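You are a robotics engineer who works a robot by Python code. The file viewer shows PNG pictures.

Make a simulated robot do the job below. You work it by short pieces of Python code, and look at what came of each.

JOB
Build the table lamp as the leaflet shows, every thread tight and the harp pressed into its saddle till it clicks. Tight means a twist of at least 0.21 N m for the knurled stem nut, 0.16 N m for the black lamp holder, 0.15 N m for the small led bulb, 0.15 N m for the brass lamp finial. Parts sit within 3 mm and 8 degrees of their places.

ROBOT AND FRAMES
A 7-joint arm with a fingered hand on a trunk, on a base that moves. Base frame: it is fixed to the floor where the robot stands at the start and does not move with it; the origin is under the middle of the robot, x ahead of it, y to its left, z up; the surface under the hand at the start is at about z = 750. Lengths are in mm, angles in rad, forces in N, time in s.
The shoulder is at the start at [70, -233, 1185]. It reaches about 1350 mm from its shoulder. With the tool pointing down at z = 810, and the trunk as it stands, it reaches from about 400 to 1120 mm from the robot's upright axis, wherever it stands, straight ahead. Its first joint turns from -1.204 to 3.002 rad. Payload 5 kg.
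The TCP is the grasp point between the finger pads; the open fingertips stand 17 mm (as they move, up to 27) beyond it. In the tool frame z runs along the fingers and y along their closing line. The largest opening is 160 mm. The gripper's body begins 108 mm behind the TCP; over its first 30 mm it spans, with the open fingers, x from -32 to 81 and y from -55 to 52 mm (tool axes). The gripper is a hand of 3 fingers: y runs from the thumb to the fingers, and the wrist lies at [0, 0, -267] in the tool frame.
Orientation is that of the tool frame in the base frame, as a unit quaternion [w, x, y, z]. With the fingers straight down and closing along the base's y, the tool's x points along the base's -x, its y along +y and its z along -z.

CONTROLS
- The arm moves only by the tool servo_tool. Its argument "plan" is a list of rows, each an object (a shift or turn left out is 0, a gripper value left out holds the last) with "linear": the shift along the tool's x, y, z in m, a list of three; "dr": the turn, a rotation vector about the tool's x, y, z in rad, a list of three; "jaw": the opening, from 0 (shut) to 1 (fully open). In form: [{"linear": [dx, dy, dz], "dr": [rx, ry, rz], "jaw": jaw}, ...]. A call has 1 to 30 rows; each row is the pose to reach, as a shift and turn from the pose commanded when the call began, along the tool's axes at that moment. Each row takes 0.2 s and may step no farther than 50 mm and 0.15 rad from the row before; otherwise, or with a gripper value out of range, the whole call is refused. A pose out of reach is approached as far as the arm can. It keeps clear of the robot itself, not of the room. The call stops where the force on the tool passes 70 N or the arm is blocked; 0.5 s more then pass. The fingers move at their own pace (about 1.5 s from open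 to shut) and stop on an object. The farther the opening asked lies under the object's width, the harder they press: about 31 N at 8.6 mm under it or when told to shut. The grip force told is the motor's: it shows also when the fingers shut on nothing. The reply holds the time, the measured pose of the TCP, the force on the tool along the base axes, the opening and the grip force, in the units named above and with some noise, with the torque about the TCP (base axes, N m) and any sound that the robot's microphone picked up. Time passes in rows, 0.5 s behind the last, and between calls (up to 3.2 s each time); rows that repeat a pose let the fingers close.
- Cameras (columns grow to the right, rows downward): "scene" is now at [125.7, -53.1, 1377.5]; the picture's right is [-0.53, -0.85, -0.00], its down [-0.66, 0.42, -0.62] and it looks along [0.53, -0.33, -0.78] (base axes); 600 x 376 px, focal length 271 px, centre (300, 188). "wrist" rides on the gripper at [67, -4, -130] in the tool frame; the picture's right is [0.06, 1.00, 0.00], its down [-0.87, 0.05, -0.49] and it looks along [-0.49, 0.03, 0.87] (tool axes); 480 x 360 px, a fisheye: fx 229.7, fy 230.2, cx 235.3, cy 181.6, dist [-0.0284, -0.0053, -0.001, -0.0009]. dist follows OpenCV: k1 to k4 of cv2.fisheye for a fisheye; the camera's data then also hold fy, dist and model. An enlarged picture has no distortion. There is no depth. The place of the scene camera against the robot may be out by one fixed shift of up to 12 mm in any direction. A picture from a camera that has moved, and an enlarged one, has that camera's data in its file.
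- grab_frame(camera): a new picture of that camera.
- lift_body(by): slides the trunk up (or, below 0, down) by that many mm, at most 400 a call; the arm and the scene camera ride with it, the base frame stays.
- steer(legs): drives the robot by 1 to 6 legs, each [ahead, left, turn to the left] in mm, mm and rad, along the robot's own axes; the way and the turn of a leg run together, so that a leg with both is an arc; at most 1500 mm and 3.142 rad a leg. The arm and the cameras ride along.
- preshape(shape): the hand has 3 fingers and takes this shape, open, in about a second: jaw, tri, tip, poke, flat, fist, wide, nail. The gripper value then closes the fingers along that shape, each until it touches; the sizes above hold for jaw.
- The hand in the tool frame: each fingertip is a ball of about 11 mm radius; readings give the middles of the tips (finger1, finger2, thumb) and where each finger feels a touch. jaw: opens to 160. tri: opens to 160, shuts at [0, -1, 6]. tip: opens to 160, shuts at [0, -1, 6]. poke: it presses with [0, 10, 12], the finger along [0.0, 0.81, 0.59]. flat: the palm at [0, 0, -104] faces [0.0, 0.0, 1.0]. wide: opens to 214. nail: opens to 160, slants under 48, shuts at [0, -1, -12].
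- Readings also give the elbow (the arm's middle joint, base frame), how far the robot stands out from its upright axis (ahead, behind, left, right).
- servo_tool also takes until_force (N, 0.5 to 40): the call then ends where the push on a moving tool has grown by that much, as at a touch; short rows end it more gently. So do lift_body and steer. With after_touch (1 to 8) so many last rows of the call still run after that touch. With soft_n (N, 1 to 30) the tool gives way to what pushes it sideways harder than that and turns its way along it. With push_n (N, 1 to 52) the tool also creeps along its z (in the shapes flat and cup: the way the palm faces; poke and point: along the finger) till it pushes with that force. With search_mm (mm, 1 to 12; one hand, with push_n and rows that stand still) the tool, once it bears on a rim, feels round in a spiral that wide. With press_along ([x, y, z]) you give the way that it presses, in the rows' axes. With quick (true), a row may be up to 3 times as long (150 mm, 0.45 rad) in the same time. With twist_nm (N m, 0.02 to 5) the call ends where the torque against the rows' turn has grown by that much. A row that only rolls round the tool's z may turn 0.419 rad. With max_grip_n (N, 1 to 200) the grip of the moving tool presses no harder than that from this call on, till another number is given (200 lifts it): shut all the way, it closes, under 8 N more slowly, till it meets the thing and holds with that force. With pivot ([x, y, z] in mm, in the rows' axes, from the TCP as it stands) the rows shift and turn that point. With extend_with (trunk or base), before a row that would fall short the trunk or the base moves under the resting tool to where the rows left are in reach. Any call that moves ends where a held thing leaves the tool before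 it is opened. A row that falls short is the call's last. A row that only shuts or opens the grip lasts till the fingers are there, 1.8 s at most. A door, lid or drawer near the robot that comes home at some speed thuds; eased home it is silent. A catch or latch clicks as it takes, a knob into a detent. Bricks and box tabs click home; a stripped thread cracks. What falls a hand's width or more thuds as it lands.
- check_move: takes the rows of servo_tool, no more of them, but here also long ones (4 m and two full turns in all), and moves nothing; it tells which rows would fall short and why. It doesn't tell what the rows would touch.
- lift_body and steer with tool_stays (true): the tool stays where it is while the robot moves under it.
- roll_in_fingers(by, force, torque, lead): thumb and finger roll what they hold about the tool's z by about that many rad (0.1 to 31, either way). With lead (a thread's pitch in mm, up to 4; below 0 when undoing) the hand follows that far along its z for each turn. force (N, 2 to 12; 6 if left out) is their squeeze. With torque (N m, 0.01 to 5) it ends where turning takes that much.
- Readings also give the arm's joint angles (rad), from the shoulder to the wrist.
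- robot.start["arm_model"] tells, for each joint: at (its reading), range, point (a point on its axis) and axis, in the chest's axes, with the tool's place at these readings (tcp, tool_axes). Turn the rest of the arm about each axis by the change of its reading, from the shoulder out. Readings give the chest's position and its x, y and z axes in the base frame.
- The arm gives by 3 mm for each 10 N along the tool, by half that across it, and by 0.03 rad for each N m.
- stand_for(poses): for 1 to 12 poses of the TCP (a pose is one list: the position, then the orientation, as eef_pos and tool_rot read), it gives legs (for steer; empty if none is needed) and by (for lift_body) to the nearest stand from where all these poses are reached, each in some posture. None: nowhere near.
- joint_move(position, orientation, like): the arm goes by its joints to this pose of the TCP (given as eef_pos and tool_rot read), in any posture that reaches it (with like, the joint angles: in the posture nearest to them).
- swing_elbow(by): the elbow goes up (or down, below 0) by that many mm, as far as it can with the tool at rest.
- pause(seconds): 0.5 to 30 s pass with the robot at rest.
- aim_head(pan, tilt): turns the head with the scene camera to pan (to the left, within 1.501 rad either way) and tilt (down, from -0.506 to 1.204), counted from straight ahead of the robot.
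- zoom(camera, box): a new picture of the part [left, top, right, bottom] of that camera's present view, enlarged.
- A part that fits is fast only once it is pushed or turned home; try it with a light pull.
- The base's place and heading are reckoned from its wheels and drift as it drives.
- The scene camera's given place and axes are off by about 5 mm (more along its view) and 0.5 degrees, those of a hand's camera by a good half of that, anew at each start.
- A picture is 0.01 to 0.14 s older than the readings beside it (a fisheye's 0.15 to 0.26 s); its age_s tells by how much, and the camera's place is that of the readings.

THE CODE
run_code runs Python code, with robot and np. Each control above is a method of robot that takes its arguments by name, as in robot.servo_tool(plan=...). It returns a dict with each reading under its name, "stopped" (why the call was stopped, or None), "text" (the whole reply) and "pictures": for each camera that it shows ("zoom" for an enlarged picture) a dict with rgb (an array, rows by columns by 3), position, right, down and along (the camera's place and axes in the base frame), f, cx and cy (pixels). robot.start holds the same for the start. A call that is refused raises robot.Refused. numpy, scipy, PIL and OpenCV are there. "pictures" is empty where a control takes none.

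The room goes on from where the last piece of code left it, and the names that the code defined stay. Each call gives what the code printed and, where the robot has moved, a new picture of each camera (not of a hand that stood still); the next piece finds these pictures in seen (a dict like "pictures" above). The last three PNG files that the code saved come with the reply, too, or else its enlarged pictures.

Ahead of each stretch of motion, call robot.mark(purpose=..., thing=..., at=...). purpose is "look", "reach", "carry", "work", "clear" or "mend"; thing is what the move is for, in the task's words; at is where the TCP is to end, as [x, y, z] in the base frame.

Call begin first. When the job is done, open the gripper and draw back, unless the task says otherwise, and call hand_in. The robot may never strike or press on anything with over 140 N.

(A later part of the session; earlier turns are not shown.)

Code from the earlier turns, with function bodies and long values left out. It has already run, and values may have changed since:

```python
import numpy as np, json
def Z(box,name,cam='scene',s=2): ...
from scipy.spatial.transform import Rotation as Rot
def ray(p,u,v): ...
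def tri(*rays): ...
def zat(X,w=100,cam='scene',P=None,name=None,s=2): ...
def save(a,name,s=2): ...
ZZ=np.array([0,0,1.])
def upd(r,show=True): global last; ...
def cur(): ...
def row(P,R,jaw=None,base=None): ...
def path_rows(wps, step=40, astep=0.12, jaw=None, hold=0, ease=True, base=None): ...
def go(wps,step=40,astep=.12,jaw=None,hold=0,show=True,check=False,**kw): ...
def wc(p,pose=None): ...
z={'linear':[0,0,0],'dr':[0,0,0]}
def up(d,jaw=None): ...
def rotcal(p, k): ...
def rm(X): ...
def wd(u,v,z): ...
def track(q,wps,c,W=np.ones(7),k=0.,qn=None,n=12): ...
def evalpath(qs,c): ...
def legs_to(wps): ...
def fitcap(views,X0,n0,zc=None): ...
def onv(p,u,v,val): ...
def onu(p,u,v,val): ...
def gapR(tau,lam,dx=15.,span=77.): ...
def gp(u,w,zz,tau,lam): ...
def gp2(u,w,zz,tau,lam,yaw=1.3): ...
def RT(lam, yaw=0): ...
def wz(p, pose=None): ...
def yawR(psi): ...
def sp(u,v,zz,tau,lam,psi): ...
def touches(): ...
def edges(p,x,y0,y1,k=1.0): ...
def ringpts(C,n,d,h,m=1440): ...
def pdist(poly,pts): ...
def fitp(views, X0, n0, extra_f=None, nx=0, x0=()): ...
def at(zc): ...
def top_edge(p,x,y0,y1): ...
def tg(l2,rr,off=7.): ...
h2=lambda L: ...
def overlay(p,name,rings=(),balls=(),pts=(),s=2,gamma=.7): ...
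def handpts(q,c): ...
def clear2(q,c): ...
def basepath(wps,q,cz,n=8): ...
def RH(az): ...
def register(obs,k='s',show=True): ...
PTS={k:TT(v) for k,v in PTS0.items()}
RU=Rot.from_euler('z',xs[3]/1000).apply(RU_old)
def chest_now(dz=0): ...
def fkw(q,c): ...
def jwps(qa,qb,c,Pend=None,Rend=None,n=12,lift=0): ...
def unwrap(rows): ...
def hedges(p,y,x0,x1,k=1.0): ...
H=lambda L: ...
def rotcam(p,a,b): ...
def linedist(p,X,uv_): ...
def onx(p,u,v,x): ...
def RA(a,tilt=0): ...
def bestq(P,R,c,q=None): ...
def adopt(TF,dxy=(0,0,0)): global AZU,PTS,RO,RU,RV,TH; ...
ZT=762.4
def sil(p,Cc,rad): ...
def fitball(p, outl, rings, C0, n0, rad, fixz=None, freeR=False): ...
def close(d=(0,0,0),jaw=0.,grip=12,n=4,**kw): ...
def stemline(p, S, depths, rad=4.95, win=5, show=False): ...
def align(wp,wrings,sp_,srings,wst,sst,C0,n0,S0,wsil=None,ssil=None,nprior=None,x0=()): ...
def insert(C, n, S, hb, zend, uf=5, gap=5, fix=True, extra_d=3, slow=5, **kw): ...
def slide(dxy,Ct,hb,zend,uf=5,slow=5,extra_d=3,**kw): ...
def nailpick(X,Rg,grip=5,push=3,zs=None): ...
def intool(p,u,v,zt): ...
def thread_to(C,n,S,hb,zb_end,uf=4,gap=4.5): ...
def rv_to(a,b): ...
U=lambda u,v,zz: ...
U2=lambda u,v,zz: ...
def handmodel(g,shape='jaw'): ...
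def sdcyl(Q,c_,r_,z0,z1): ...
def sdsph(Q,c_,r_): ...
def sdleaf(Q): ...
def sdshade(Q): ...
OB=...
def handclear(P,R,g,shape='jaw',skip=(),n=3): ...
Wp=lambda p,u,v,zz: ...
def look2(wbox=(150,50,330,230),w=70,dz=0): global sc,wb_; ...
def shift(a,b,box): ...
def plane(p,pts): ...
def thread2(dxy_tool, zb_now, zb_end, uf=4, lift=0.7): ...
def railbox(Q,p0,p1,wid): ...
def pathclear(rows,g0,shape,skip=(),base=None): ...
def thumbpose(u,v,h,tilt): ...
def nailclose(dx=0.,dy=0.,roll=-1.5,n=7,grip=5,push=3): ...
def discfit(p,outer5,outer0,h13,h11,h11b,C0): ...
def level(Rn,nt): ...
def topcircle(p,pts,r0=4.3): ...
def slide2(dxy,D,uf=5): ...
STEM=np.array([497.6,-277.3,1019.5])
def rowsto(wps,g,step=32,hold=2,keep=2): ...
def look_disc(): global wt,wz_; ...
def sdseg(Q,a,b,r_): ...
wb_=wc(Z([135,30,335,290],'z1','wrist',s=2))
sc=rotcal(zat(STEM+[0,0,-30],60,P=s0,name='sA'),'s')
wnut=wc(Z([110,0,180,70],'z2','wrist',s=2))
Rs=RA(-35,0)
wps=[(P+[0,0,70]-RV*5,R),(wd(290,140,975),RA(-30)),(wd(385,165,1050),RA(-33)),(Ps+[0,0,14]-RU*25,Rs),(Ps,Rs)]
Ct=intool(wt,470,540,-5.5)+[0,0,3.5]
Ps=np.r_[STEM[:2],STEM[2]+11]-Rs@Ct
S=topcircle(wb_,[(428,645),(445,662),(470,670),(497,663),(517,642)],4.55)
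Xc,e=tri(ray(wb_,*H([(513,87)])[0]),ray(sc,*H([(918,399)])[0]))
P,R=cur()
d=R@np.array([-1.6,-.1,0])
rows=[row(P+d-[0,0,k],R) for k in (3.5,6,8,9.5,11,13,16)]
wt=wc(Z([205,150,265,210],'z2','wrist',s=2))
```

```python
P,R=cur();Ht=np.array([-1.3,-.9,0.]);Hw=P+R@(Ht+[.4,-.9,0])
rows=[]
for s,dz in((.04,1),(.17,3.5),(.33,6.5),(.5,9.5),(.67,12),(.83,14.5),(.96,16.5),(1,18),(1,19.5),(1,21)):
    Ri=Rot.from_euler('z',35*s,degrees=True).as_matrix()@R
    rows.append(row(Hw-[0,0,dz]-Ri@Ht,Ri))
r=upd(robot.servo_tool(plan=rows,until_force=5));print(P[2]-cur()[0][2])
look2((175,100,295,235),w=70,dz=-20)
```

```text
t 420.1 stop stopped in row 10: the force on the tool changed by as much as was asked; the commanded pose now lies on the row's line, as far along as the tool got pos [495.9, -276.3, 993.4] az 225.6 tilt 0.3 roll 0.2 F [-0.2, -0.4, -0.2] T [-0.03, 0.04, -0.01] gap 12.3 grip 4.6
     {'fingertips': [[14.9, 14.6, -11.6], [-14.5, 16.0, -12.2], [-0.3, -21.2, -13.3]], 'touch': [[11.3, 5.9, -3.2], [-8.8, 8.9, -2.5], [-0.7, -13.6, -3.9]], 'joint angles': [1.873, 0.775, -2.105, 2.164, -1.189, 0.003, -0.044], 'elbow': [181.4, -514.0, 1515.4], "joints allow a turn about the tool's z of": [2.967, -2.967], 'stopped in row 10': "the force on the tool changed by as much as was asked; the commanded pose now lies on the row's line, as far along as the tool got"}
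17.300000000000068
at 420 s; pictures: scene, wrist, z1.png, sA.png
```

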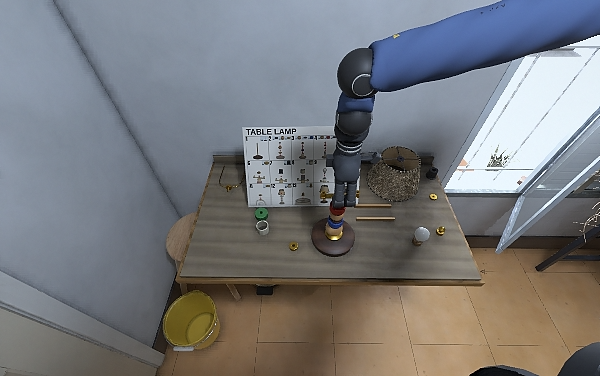

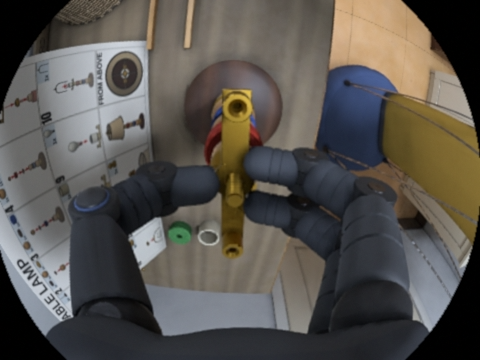

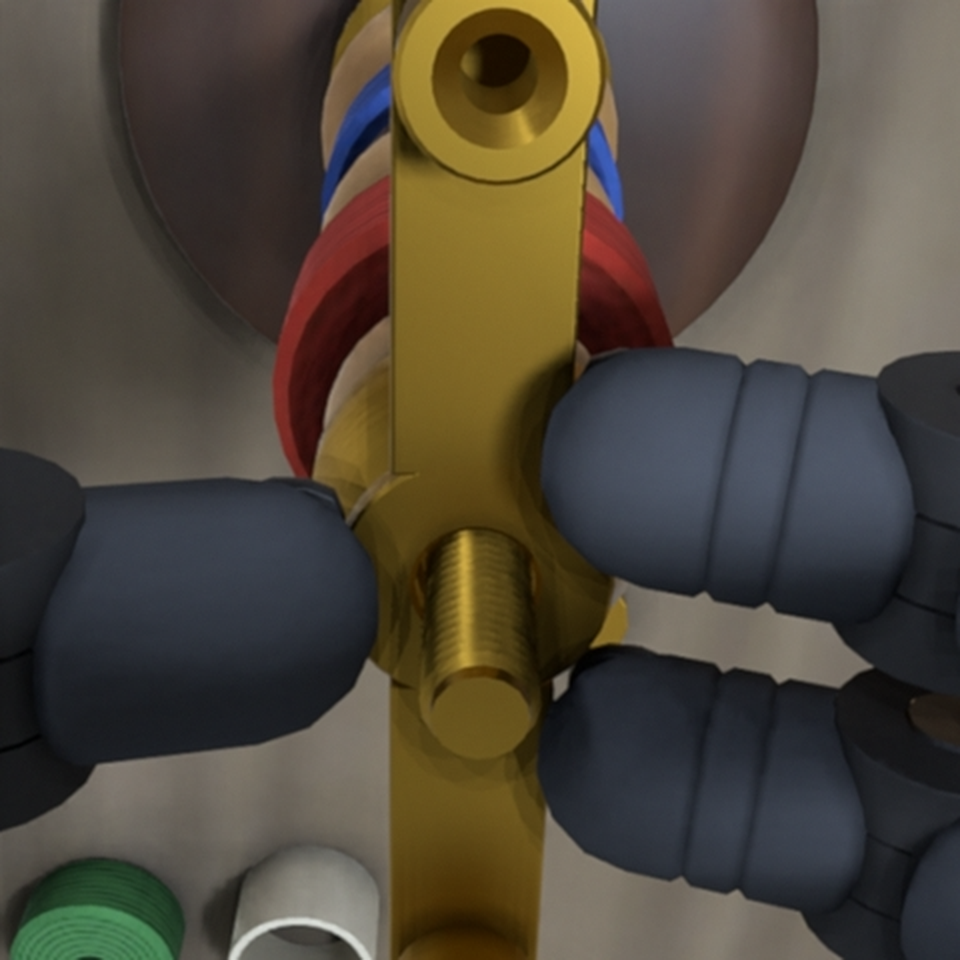

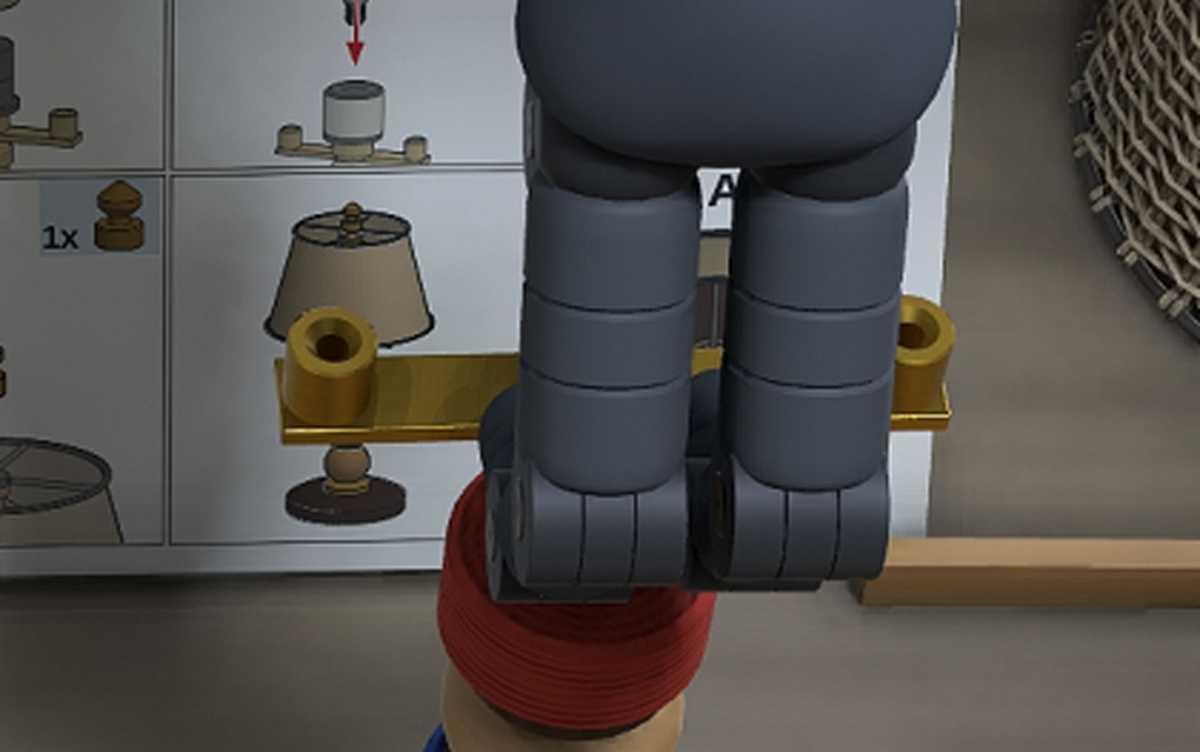

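```python
P,R=cur();STK=996
Xn=Wp(wnut,530,541,ZT+12);print(Xn,PTS['nut'],rm(Xn))
Rg=RA(60,0)
print(handclear(np.r_[Xn[:2],761],Rg,41,'nail',skip=('nut',),n=4))
g=40/160
rows0=[row(P,R,g)]*2+[row(P+[0,0,8],R,g),row(P+[0,0,26],R,g),row(P+[0,0,42],R,g)]
wps=[(P+[0,0,52]-RU*15,RA(3)),(wd(400,165,1040),RA(16)),(wd(345,150,960),RA(36)),(np.r_[Xn[:2],850],RA(57)),(np.r_[Xn[:2],790],Rg)]
rows=path_rows(wps,40,.12,hold=2,base=(P+[0,0,42],R));print(len(rows),pathclear(rows,40,'nail',skip=('nut',),base=(P+[0,0,42],R)))
robot.mark(purpose='clear',thing='saddle',at=[float(v) for v in P+[0,0,45]])
upd(robot.servo_tool(plan=rows0),False)
look2((175,100,295,235),w=70,dz=-20)
```

```text
[ 566.28 -153.01  774.4 ] [ 568.97 -152.67  774.67] [352.32 153.29 774.4 ]
[(8.0, 'lamp'), (29.0, 'sleeve'), (82.5, 'green'), (128.9, 'leaflet')]
14 [(35.9, 'lamp'), (46.7, 'lamp'), (65.4, 'lamp'), (73.8, 'lamp'), (80.7, 'lamp'), (85.1, 'lamp'), (75.9, 'lamp'), (57.7, 'lamp'), (52.4, 'lamp'), (51.0, 'lamp'), (30.0, 'lamp'), (21.7, 'lamp'), (21.7, 'lamp'), (21.7, 'lamp')]
at 422 s; pictures: scene, wrist, z1.png, sA.png
```

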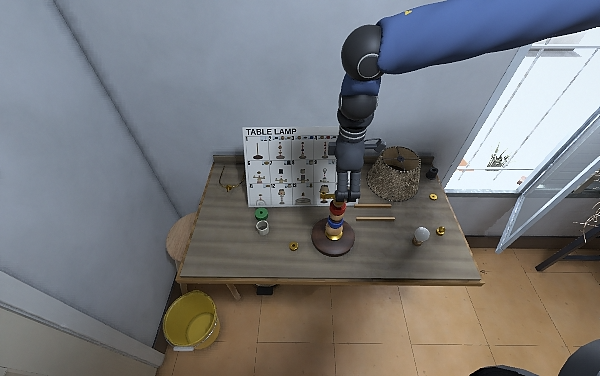

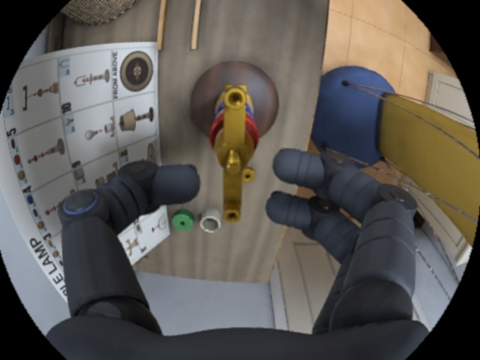

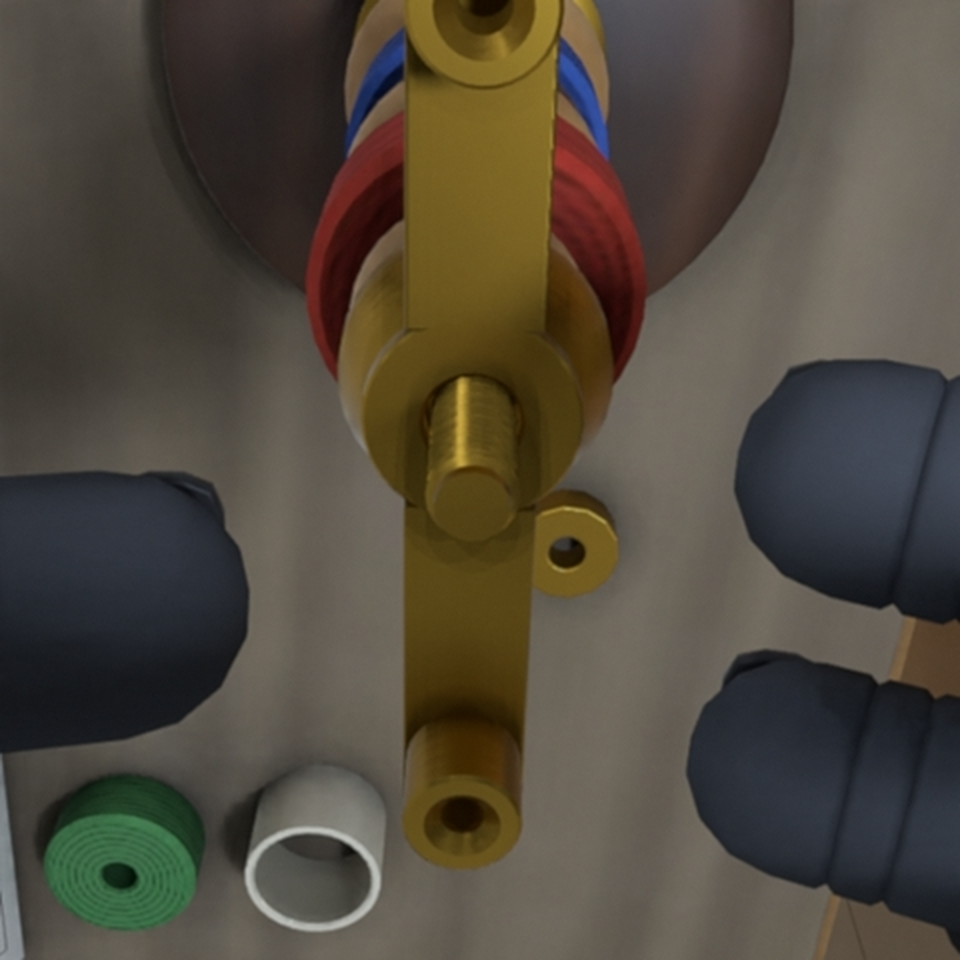

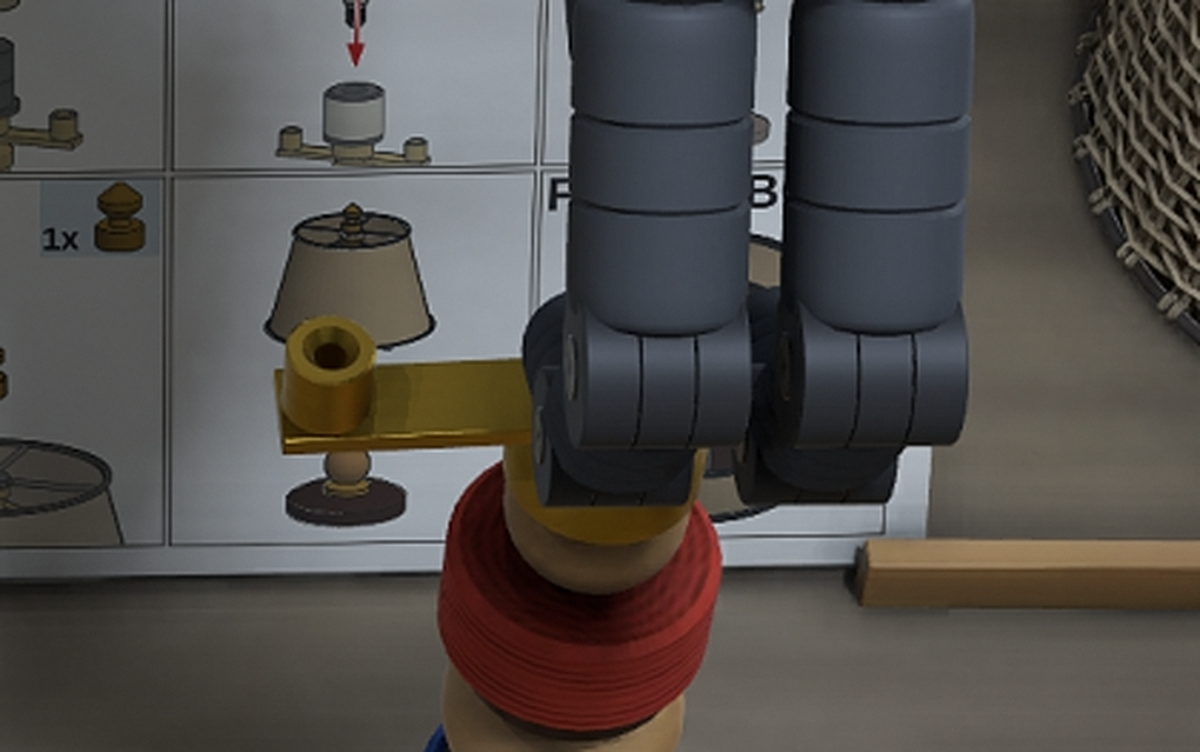

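```python
SR=rm(STEM)
def saddle_ob(Q):
    d=np.abs(Q-np.array([SR[0],SR[1],1001.5]))-np.array([56,13,9.5]);return np.linalg.norm(np.maximum(d,0),axis=1)+np.minimum(d.max(1),0)
OB['saddle']=saddle_ob
rows=path_rows(wps,40,.12,hold=2);print(pathclear(rows,40,'nail',skip=('nut',)))
assert min(c[0] for c in pathclear(rows,40,'nail',skip=('nut',)))>10
robot.mark(purpose='reach',thing='knurled stem nut',at=[float(Xn[0]),float(Xn[1]),762.])
go(wps,step=40,hold=2,check=True)
wb_=wc(Z([185,100,285,215],'z1','wrist',s=2))
s0=rotcal(robot.grab_frame(camera='scene')['pictures']['scene'],'s');sc=rotcal(zat(STEM+[0,0,-20],60,P=s0,name='sA'),'s')
```

```text
[(35.9, 'lamp'), (34.7, 'saddle'), (44.9, 'saddle'), (47.7, 'saddle'), (54.8, 'saddle'), (62.8, 'saddle'), (46.6, 'saddle'), (25.7, 'saddle'), (23.9, 'saddle'), (36.8, 'saddle'), (30.0, 'lamp'), (21.7, 'lamp'), (21.7, 'lamp'), (21.7, 'lamp')]
t 425.5 stop None pos [565.3, -152.4, 790.0] az 285.8 tilt -0.0 roll 0.4 F [0.0, 0.2, 1.1] T [0.02, -0.01, 0.01] gap 39.2 grip 0.1
     {'mean force': [0.29, 0.05, 0.23], 'fingertips': [[14.8, 30.9, -10.7], [-15.5, 30.8, -10.7], [-0.2, -31.8, -12.8]], 'joint angles': [1.55, 0.443, -2.164, 1.944, -1.016, -0.227, -0.984], 'elbow': [358.5, -441.0, 1383.4], "joints allow a turn about the tool's z of": [4.014, -2.094]}
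at 426 s; pictures: scene, wrist, z1.png, sA.png
```

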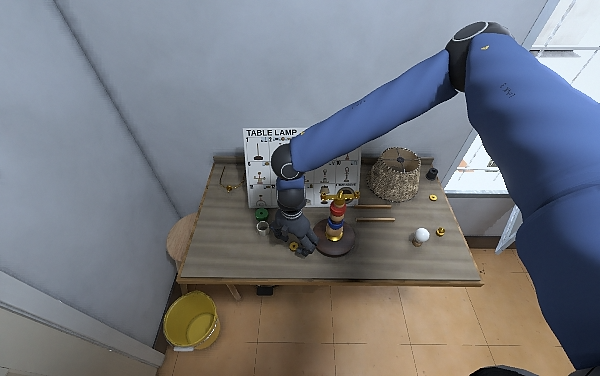

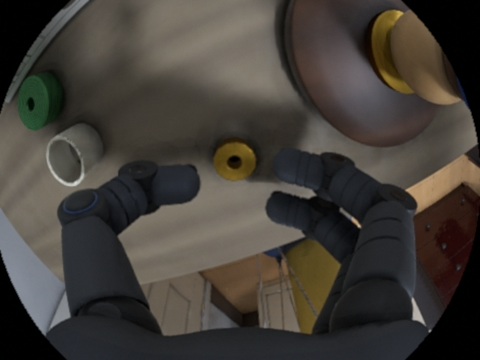

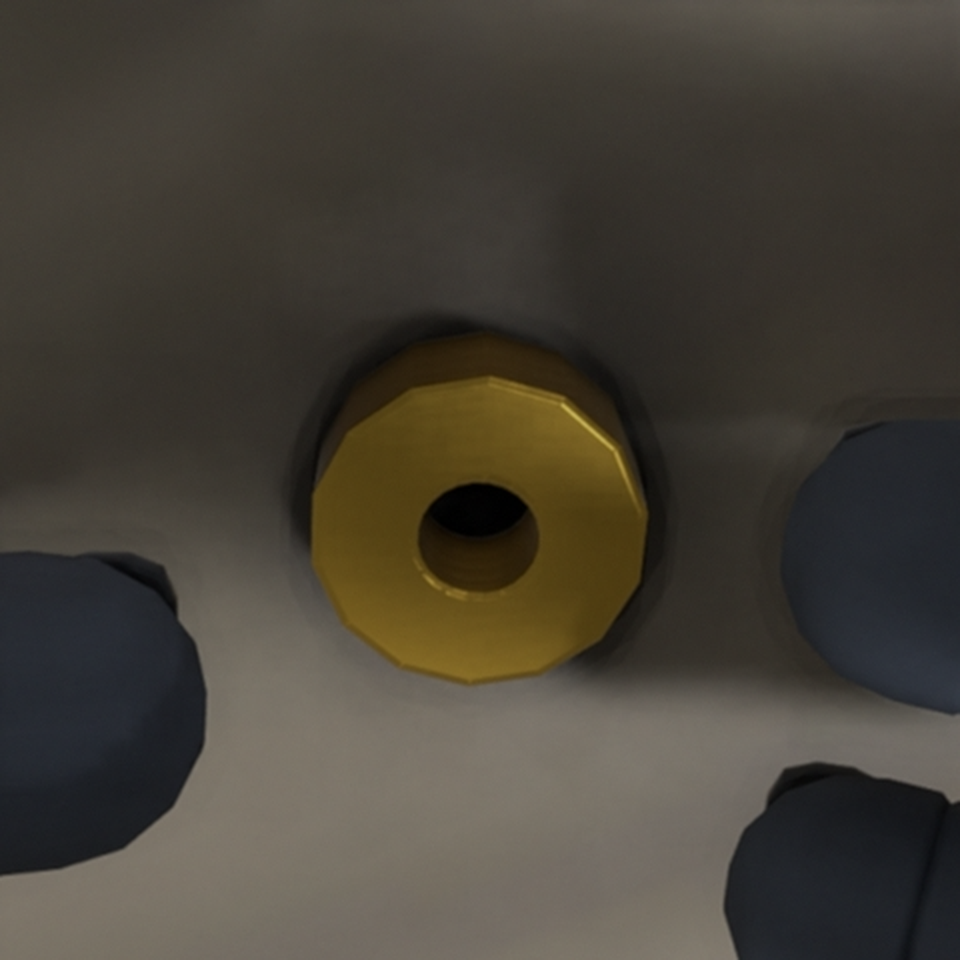

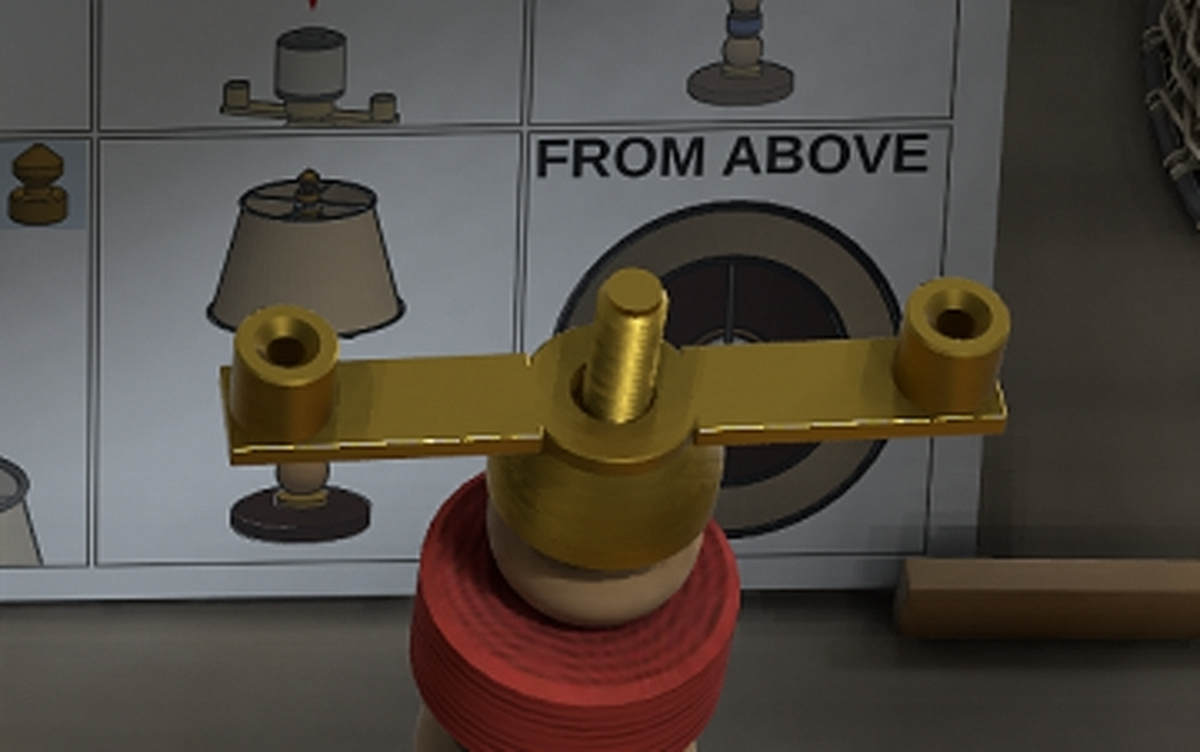

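```python
P,R=cur();X=Wp(wb_,479,537,ZT+12);print(R.T@(X-P),np.linalg.norm(Wp(wb_,311,530,ZT+11.5)-Wp(wb_,647,545,ZT+11.5)),np.linalg.norm(Wp(wb_,418,535,ZT+11.5)-Wp(wb_,539,539,ZT+11.5)))
Rn=RA(60,0)@Rot.from_euler('x',-0.6,degrees=True).as_matrix()
X=X+Rn[:,1]*0.7
go([(np.r_[X[:2],775],Rn),(np.r_[X[:2],762.6],Rn)],step=12,until_force=4)
nailclose(roll=0,n=5,grip=8)
```

```text
[ 2.22 -0.7  15.6 ] 29.69948270058066 10.687302457752612
t 427.2 stop None pos [568.7, -153.7, 762.1] az 286.4 tilt 0.2 roll 0.3 F [-1.0, 0.5, 0.1] T [-0.01, 0.03, 0.01] gap 39.2 grip 0.1
     {'fingertips': [[14.8, 30.9, -10.7], [-15.5, 30.8, -10.7], [-0.2, -31.8, -12.8]], 'joint angles': [1.511, 0.435, -2.175, 1.901, -0.99, -0.244, -1.026], 'elbow': [362.4, -439.1, 1358.7], "joints allow a turn about the tool's z of": [4.189, -2.094]}
t 428.3 stop None pos [568.7, -154.5, 760.4] az 286.4 tilt 0.1 roll 0.6 F [-0.6, -0.6, 4.4] T [-0.07, 0.06, 0.0] gap 39.7 grip 0.0
     {'mean force': [-0.36, -0.19, 2.46], 'fingertips': [[15.1, 30.5, -11.6], [-14.6, 30.3, -12.0], [-0.2, -31.8, -12.8]], 'touch': [[15.9, 23.4, -0.7], [-14.1, 23.2, -1.2], None], 'joint angles': [1.511, 0.433, -2.175, 1.899, -0.991, -0.243, -1.026], 'elbow': [359.6, -438.9, 1360.9], "joints allow a turn about the tool's z of": [4.189, -2.094]}
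['mean force: [-0.36, -0.19, 2.46]', 'touch: [[15.9, 23.4, -0.7], [-14.1, 23.2, -1.2], -]', "joints allow a turn about the tool's z of: [4.189, -2.094]"]
t 429.6 stop None pos [568.8, -154.3, 760.0] az 286.4 tilt 0.1 roll 0.2 F [0.7, 0.2, 3.0] T [0.0, 0.01, -0.03] gap 21.7 grip 8.1
     {'mean force': [0.08, 0.11, 2.33], 'fingertips': [[14.3, 19.5, -12.3], [-14.8, 18.8, -11.5], [-0.2, -24.6, -13.4]], 'touch': [None, [-13.6, 14.2, -5.9], [1.6, -19.1, -7.5]], 'joint angles': [1.51, 0.435, -2.175, 1.899, -0.988, -0.244, -1.028], 'elbow': [358.8, -437.8, 1359.7], "joints allow a turn about the tool's z of": [4.189, -2.094]}
['mean force: [0.08, 0.11, 2.33]', 'touch: [-, [-13.6, 14.2, -5.9], [1.6, -19.1, -7.5]]', "joints allow a turn about the tool's z of: [4.189, -2.094]"]
at 430 s; pictures: scene, wrist
```

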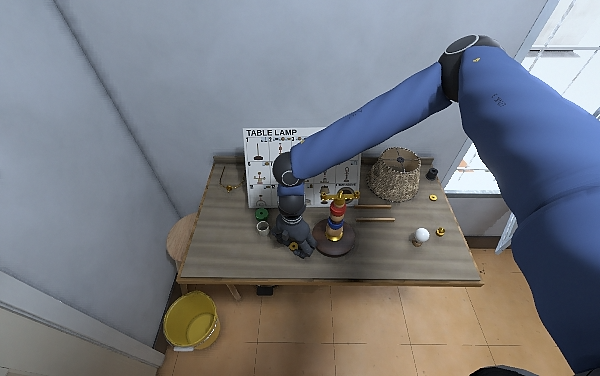

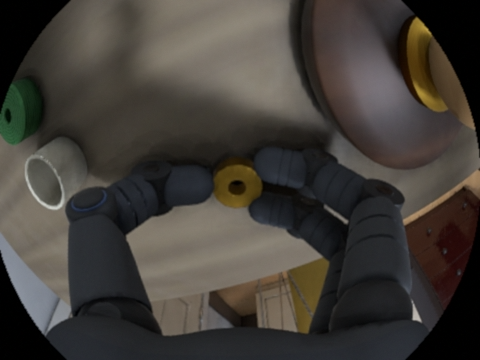

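```python
r=upd(robot.servo_tool(plan=[dict(z,jaw=0)]*2,push_n=2,max_grip_n=10))
wt=wc(Z([195,138,275,215],'z2','wrist',s=2));save(np.clip((wt['rgb']/255.)**.55*290,0,255),'z2',2)
```

```text
t 430.2 stop None pos [566.9, -154.9, 760.5] az 286.3 tilt 0.1 roll 0.4 F [-0.8, 0.2, 1.0] T [0.02, 0.04, 0.01] gap 19.9 grip 7.2
     {'mean force': [-0.18, -0.21, 1.65], 'fingertips': [[15.0, 18.8, -12.2], [-14.8, 18.8, -11.5], [0.5, -23.2, -13.4]], 'touch': [[7.6, 12.6, -9.7], [-10.9, 12.6, -6.5], [2.2, -13.4, -13.0]], 'joint angles': [1.51, 0.435, -2.175, 1.899, -0.99, -0.244, -1.028], 'elbow': [362.8, -439.3, 1362.3], "joints allow a turn about the tool's z of": [4.189, -2.094]}
at 430 s; pictures: scene, wrist, z2.png
```

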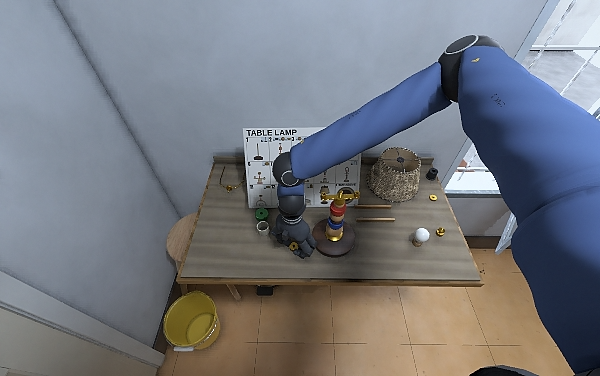

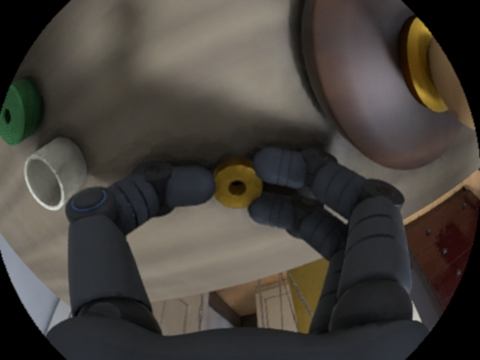

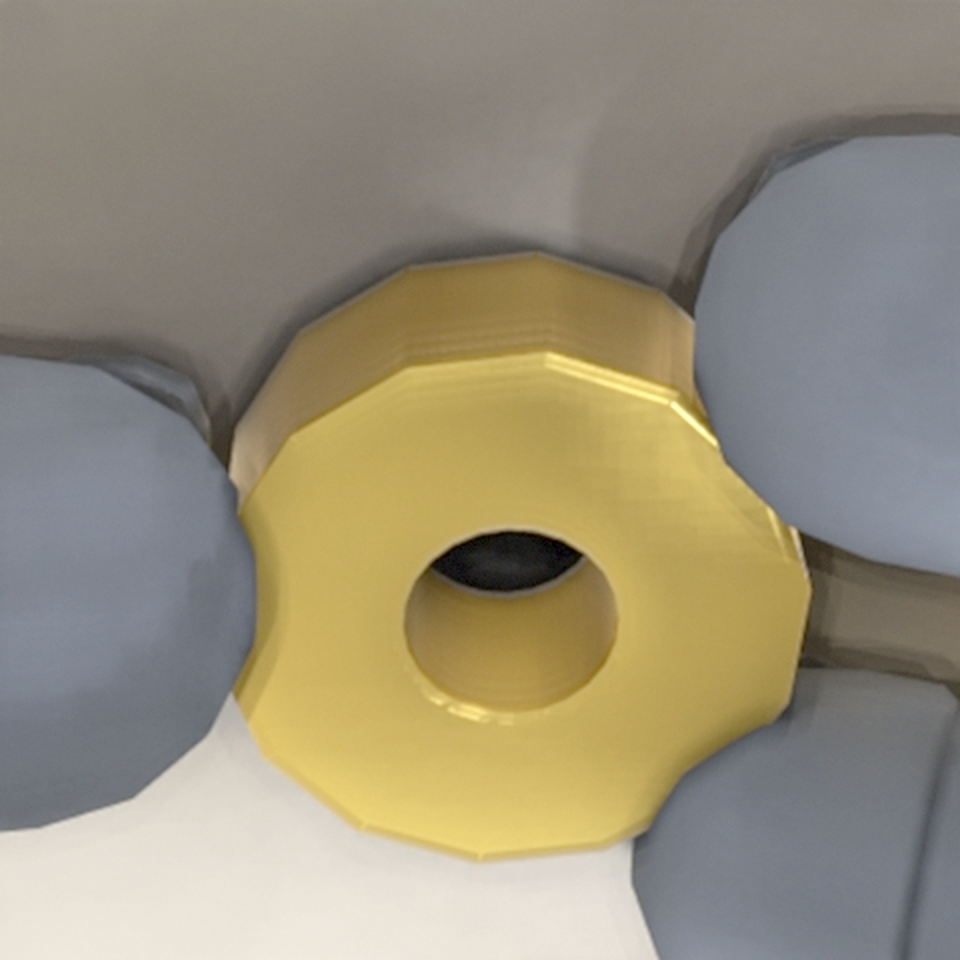

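```python
robot.mark(purpose='carry',thing='knurled stem nut',at=[497.6,-277.3,1019.])
r=upd(robot.servo_tool(plan=[up(d) for d in (4,10,18,24,24)]))
wt=wc(Z([195,138,275,215],'z2','wrist',s=2));save(np.clip((wt['rgb']/255.)**.55*290,0,255),'z2',2)
```

```text
t 431.7 stop None pos [567.9, -153.5, 784.0] az 286.5 tilt 0.1 roll 0.4 F [-0.1, 0.0, -1.0] T [-0.02, 0.02, 0.02] gap 18.9 grip 9.8
     {'fingertips': [[15.0, 18.8, -12.2], [-14.8, 18.8, -11.5], [0.5, -23.2, -13.4]], 'touch': [[8.4, 12.7, -9.2], [-9.2, 11.8, -7.4], [1.9, -14.3, -12.3]], 'joint angles': [1.539, 0.445, -2.159, 1.932, -1.016, -0.23, -1.005], 'elbow': [356.7, -441.0, 1374.9], "joints allow a turn about the tool's z of": [4.014, -2.094]}
at 432 s; pictures: scene, wrist, z2.png
```

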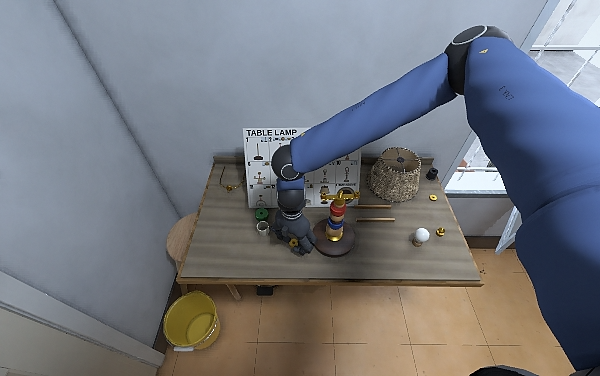

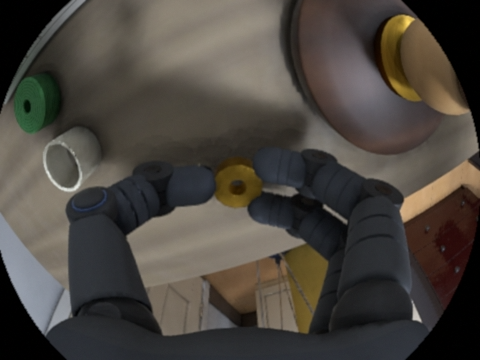

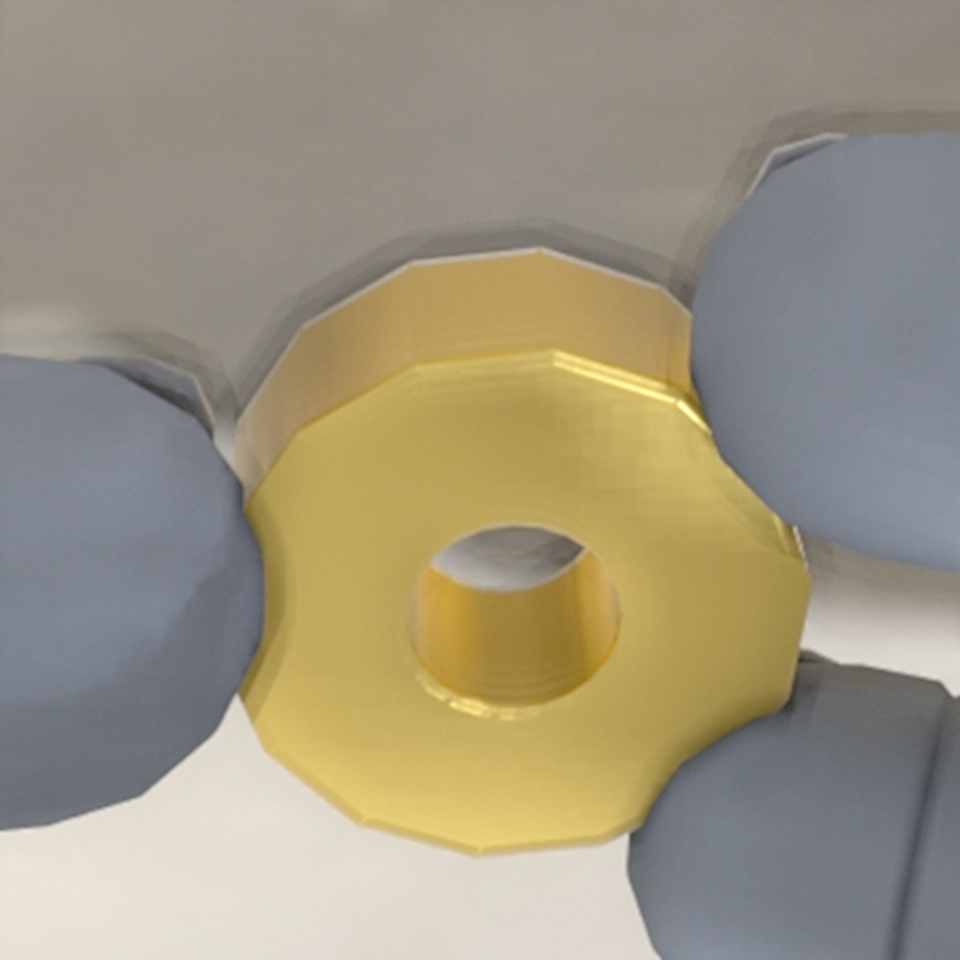

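```python
P,R=cur()
def nutrings(top,bot,ht,hb):
    return [r_ for r_ in [(lambda x:x[0],11.5,H(top)),(lambda x:x[0],.5,H(bot)),(lambda x:x[1],11.5,H(ht)),(lambda x:x[1],.5,H(hb))] if len(r_[2])]
rings=nutrings([(297,433),(418,365),(555,350),(683,398),(812,590),(603,843),(481,856),(361,826),(266,753)],[(303,327),(411,264),(541,248),(665,288)],[(411,618),(621,615),(517,525),(515,707)],[(432,566),(510,592),(585,546)])
C,n,xx,e=fitp([(wt,rings)],P+[0,0,2],ZZ,x0=[30.,10.7],extra_f=lambda C,n,x:[(x[0]-30.3)*20])
Ct=R.T@(C-P);nt=R.T@n;print(Ct,nt*100,xx,e)
OB.pop('nut',None)
Rs=level(RA(150,0),nt);Ps=np.r_[STEM[:2],STEM[2]+9]-Rs@Ct
wps=[(P+[0,0,60]-RU*4,RA(66)),(wd(343,148,970),RA(95)),(wd(375,160,1045),RA(118)),(Ps+[0,0,16]-RU*35,RA(143)),(Ps,Rs)]
rows=path_rows(wps,40,.12,hold=2);print(len(rows),pathclear(rows,19,'nail'));print(robot.check_move(plan=rows)['text'])
```

```text
[-0.02  0.77 -2.91] [ -3.54   3.98 -99.86] [30.29 10.71] 3.4
18 [(37.2, 'lamp'), (44.2, 'saddle'), (31.6, 'saddle'), (25.8, 'saddle'), (19.6, 'saddle'), (19.9, 'saddle'), (30.7, 'saddle'), (41.3, 'saddle'), (47.9, 'saddle'), (49.3, 'saddle'), (40.6, 'saddle'), (34.9, 'saddle'), (33.8, 'saddle'), (23.7, 'lamp'), (16.0, 'lamp'), (12.9, 'lamp'), (12.9, 'lamp'), (12.9, 'lamp')]
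every row is in reach
fingertips at the last pose, as now bent (base frame): [[518.0, -291.0, 1037.0], [489.0, -299.0, 1039.0], [492.0, -255.0, 1038.0]]
at 432 s; pictures: scene, wrist
```

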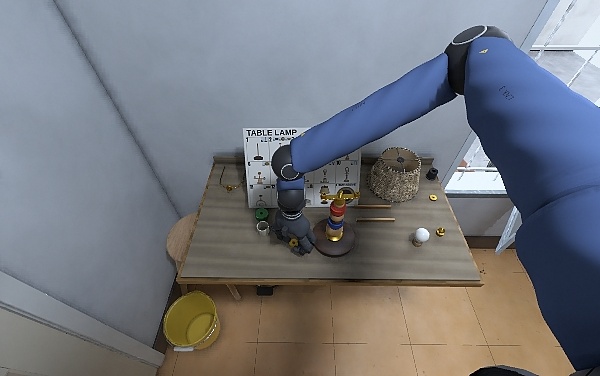

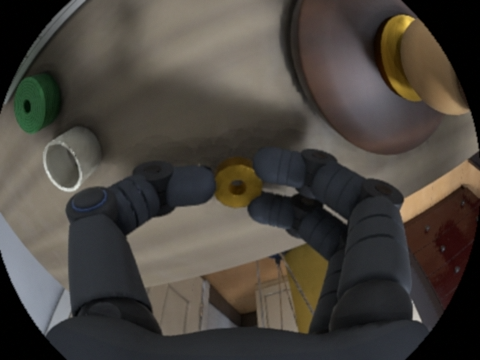

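```python
nt=R.T@ZZ
rings=[(lambda x:x[0],lambda x:x[2],rings[0][2]),(lambda x:x[0],.5,rings[1][2]),(lambda x:x[1],lambda x:x[2],rings[2][2]),(lambda x:x[1],.5,rings[3][2])]
C,n,xx,e=fitp([(wt,rings)],P+[0,0,2],ZZ,x0=[30.,10.7,11.5],extra_f=lambda C,n,x:[(x[0]-30.3)*20,n[0]*2000,n[1]*2000])
Ct=R.T@(C-P);print(Ct,xx,e);NUT=xx.copy()
Rs=level(RA(150,0),nt);Ps=np.r_[STEM[:2],STEM[2]+9]-Rs@Ct
wps[-2:]=[(Ps+[0,0,16]-RU*35,RA(143)),(Ps,Rs)]
go(wps,step=40,hold=2)
look2((185,100,285,215),w=50,dz=0)
```

```text
[-1.33  1.14 -0.22] [30.3  10.85 12.64] 3.03
t 435.3 stop None pos [499.5, -277.1, 1026.6] az 16.3 tilt 0.3 roll 0.6 F [0.1, 0.4, -0.8] T [-0.04, -0.01, -0.02] gap 18.6 grip 9.8
     {'mean force': [0.04, 0.21, -0.69], 'fingertips': [[15.0, 18.8, -12.2], [-14.8, 18.8, -11.5], [0.3, -21.8, -13.7]], 'touch': [[7.3, 12.1, -7.9], [-9.6, 12.1, -7.0], [2.2, -13.0, -13.2]], 'joint angles': [2.004, 0.726, -2.206, 2.185, -1.131, 0.063, -2.634], 'elbow': [188.6, -495.9, 1574.9], "joints allow a turn about the tool's z of": [5.585, -0.349]}
at 435 s; pictures: scene, wrist, z1.png, sA.png
```

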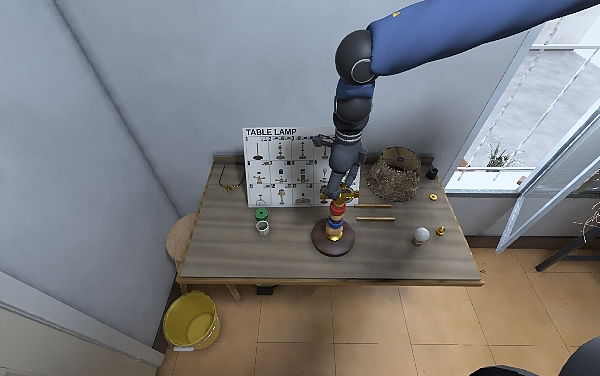

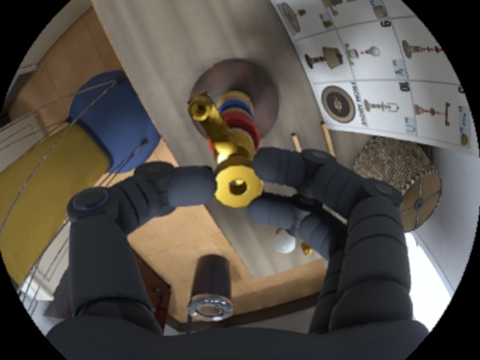

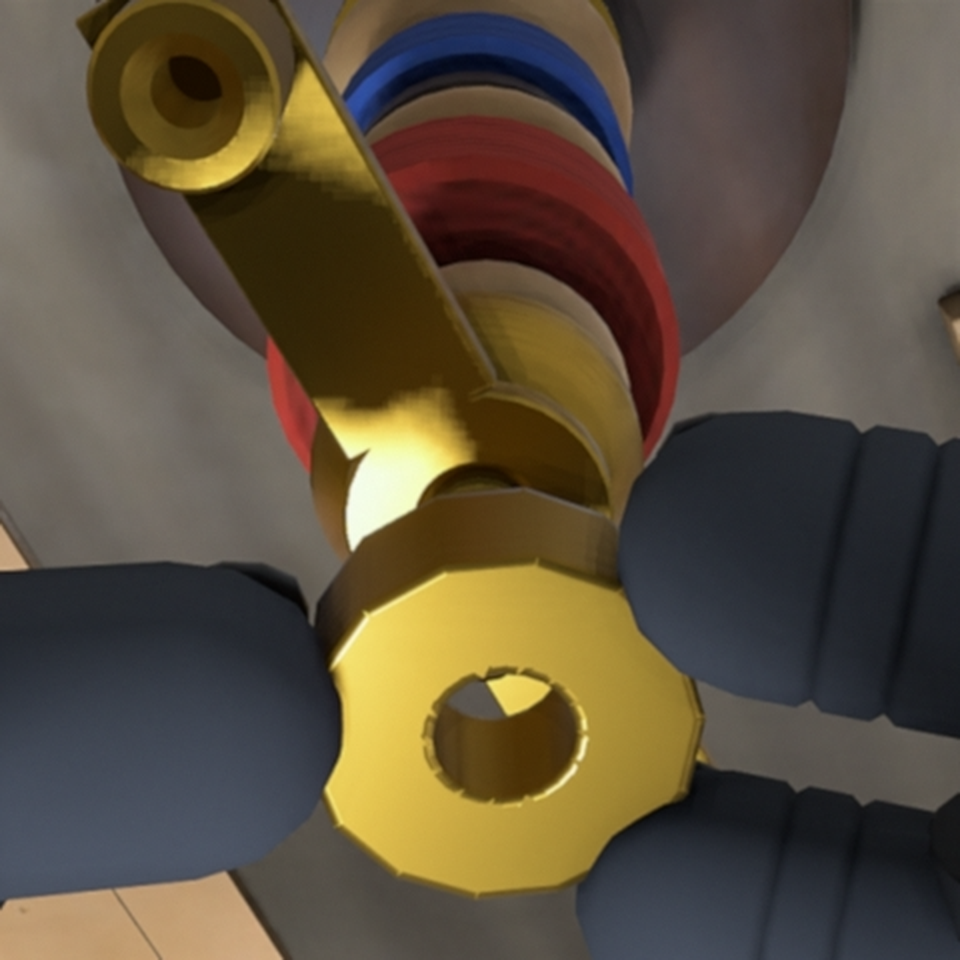

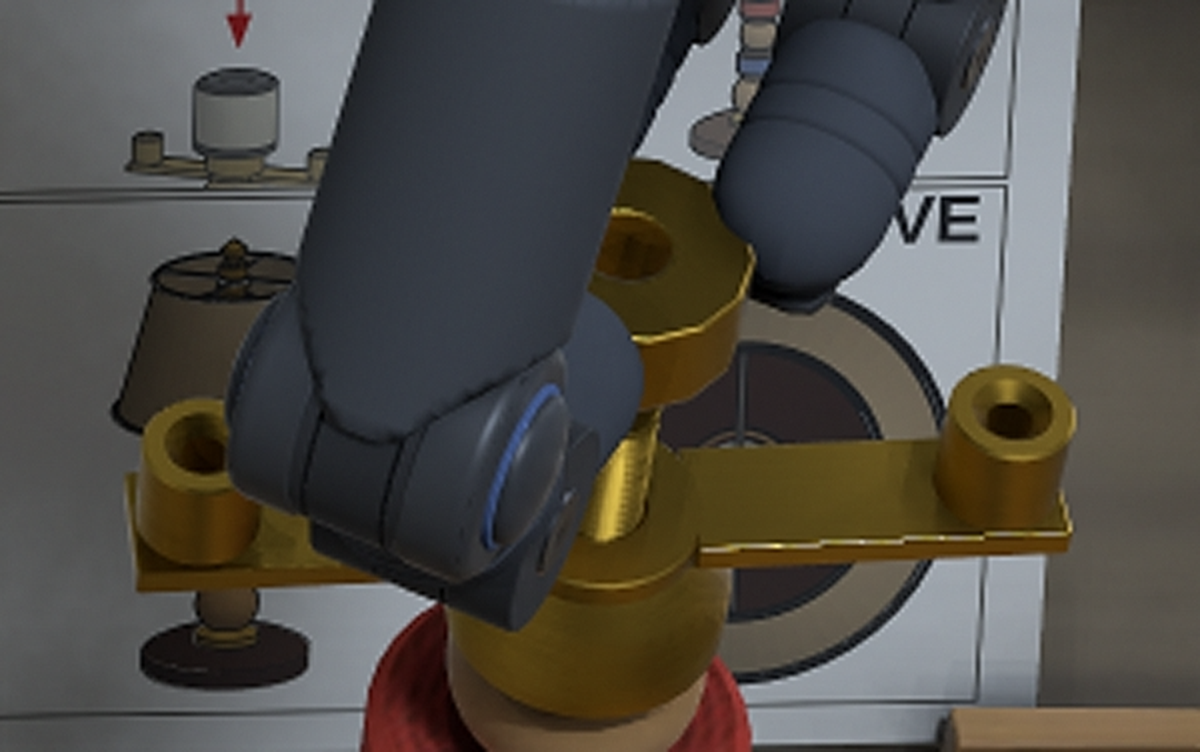

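```python
P,R=cur()
hN=NUT[2]
wr=[(30.3,hN,H([(367,613),(446,571),(539,562),(704,717),(477,898),(399,876),(335,826)])),(30.3,.5,H([(365,538),(437,498),(525,488)])),(10.85,hN,H([(434,737),(578,735),(505,673),(503,798)])),(10.85,.5,H([(448,703),(500,718),(553,688)]))]
sr=[(30.3,hN,H([(756,250),(743,294),(701,329),(650,158)])),(30.3,.5,H([(728,372),(690,397)])),(10.85,hN,H([(672,245),(625,212),(625,281)]))]
C,n,S=align(wb_,wr,sc,sr,H([(481,487)]),H([(600,520),(617,415)]),P+R@Ct,ZZ,STEM,nprior=30)
print(C,n*100,S,'tool',R.T@(C-P),'C-S',C-S)
wt=wc(Z([220,140,250,170],'z2','wrist',s=2));save(np.clip((wt['rgb']/255.)**.5*290,0,255),'z2',2)
s2=rotcal(zat(STEM+[0,0,-5],25,P=rotcal(robot.grab_frame(camera='scene')['pictures']['scene'],'s'),name='sA'),'s');save(np.clip((s2['rgb']/255.)**.6*290,0,255),'sA',2)
```

```text
res [ 0.7  1.2  1.1  0.3  0.3  0.6 -0.4 -0.5 -0.5 -1.2 -0.4 -0.3 -1.7  0.  -0.7 -0.8 -0.7 -0.4  1.   0.4  0.6 -1.   1.2 -0.6  0.1 -0.9  0.  -0.2  0.2
 -0.  -0.  -0.8  1.3] scene rot [-1.9 -0.3] []
[ 498.29 -278.32 1026.09] [ 0.94 -4.82 99.88] [ 495.26 -278.75 1019.5 ] tool [-1.51  0.82  0.53] C-S [3.03 0.43 6.59]
at 435 s; pictures: z2.png, sA.png
```

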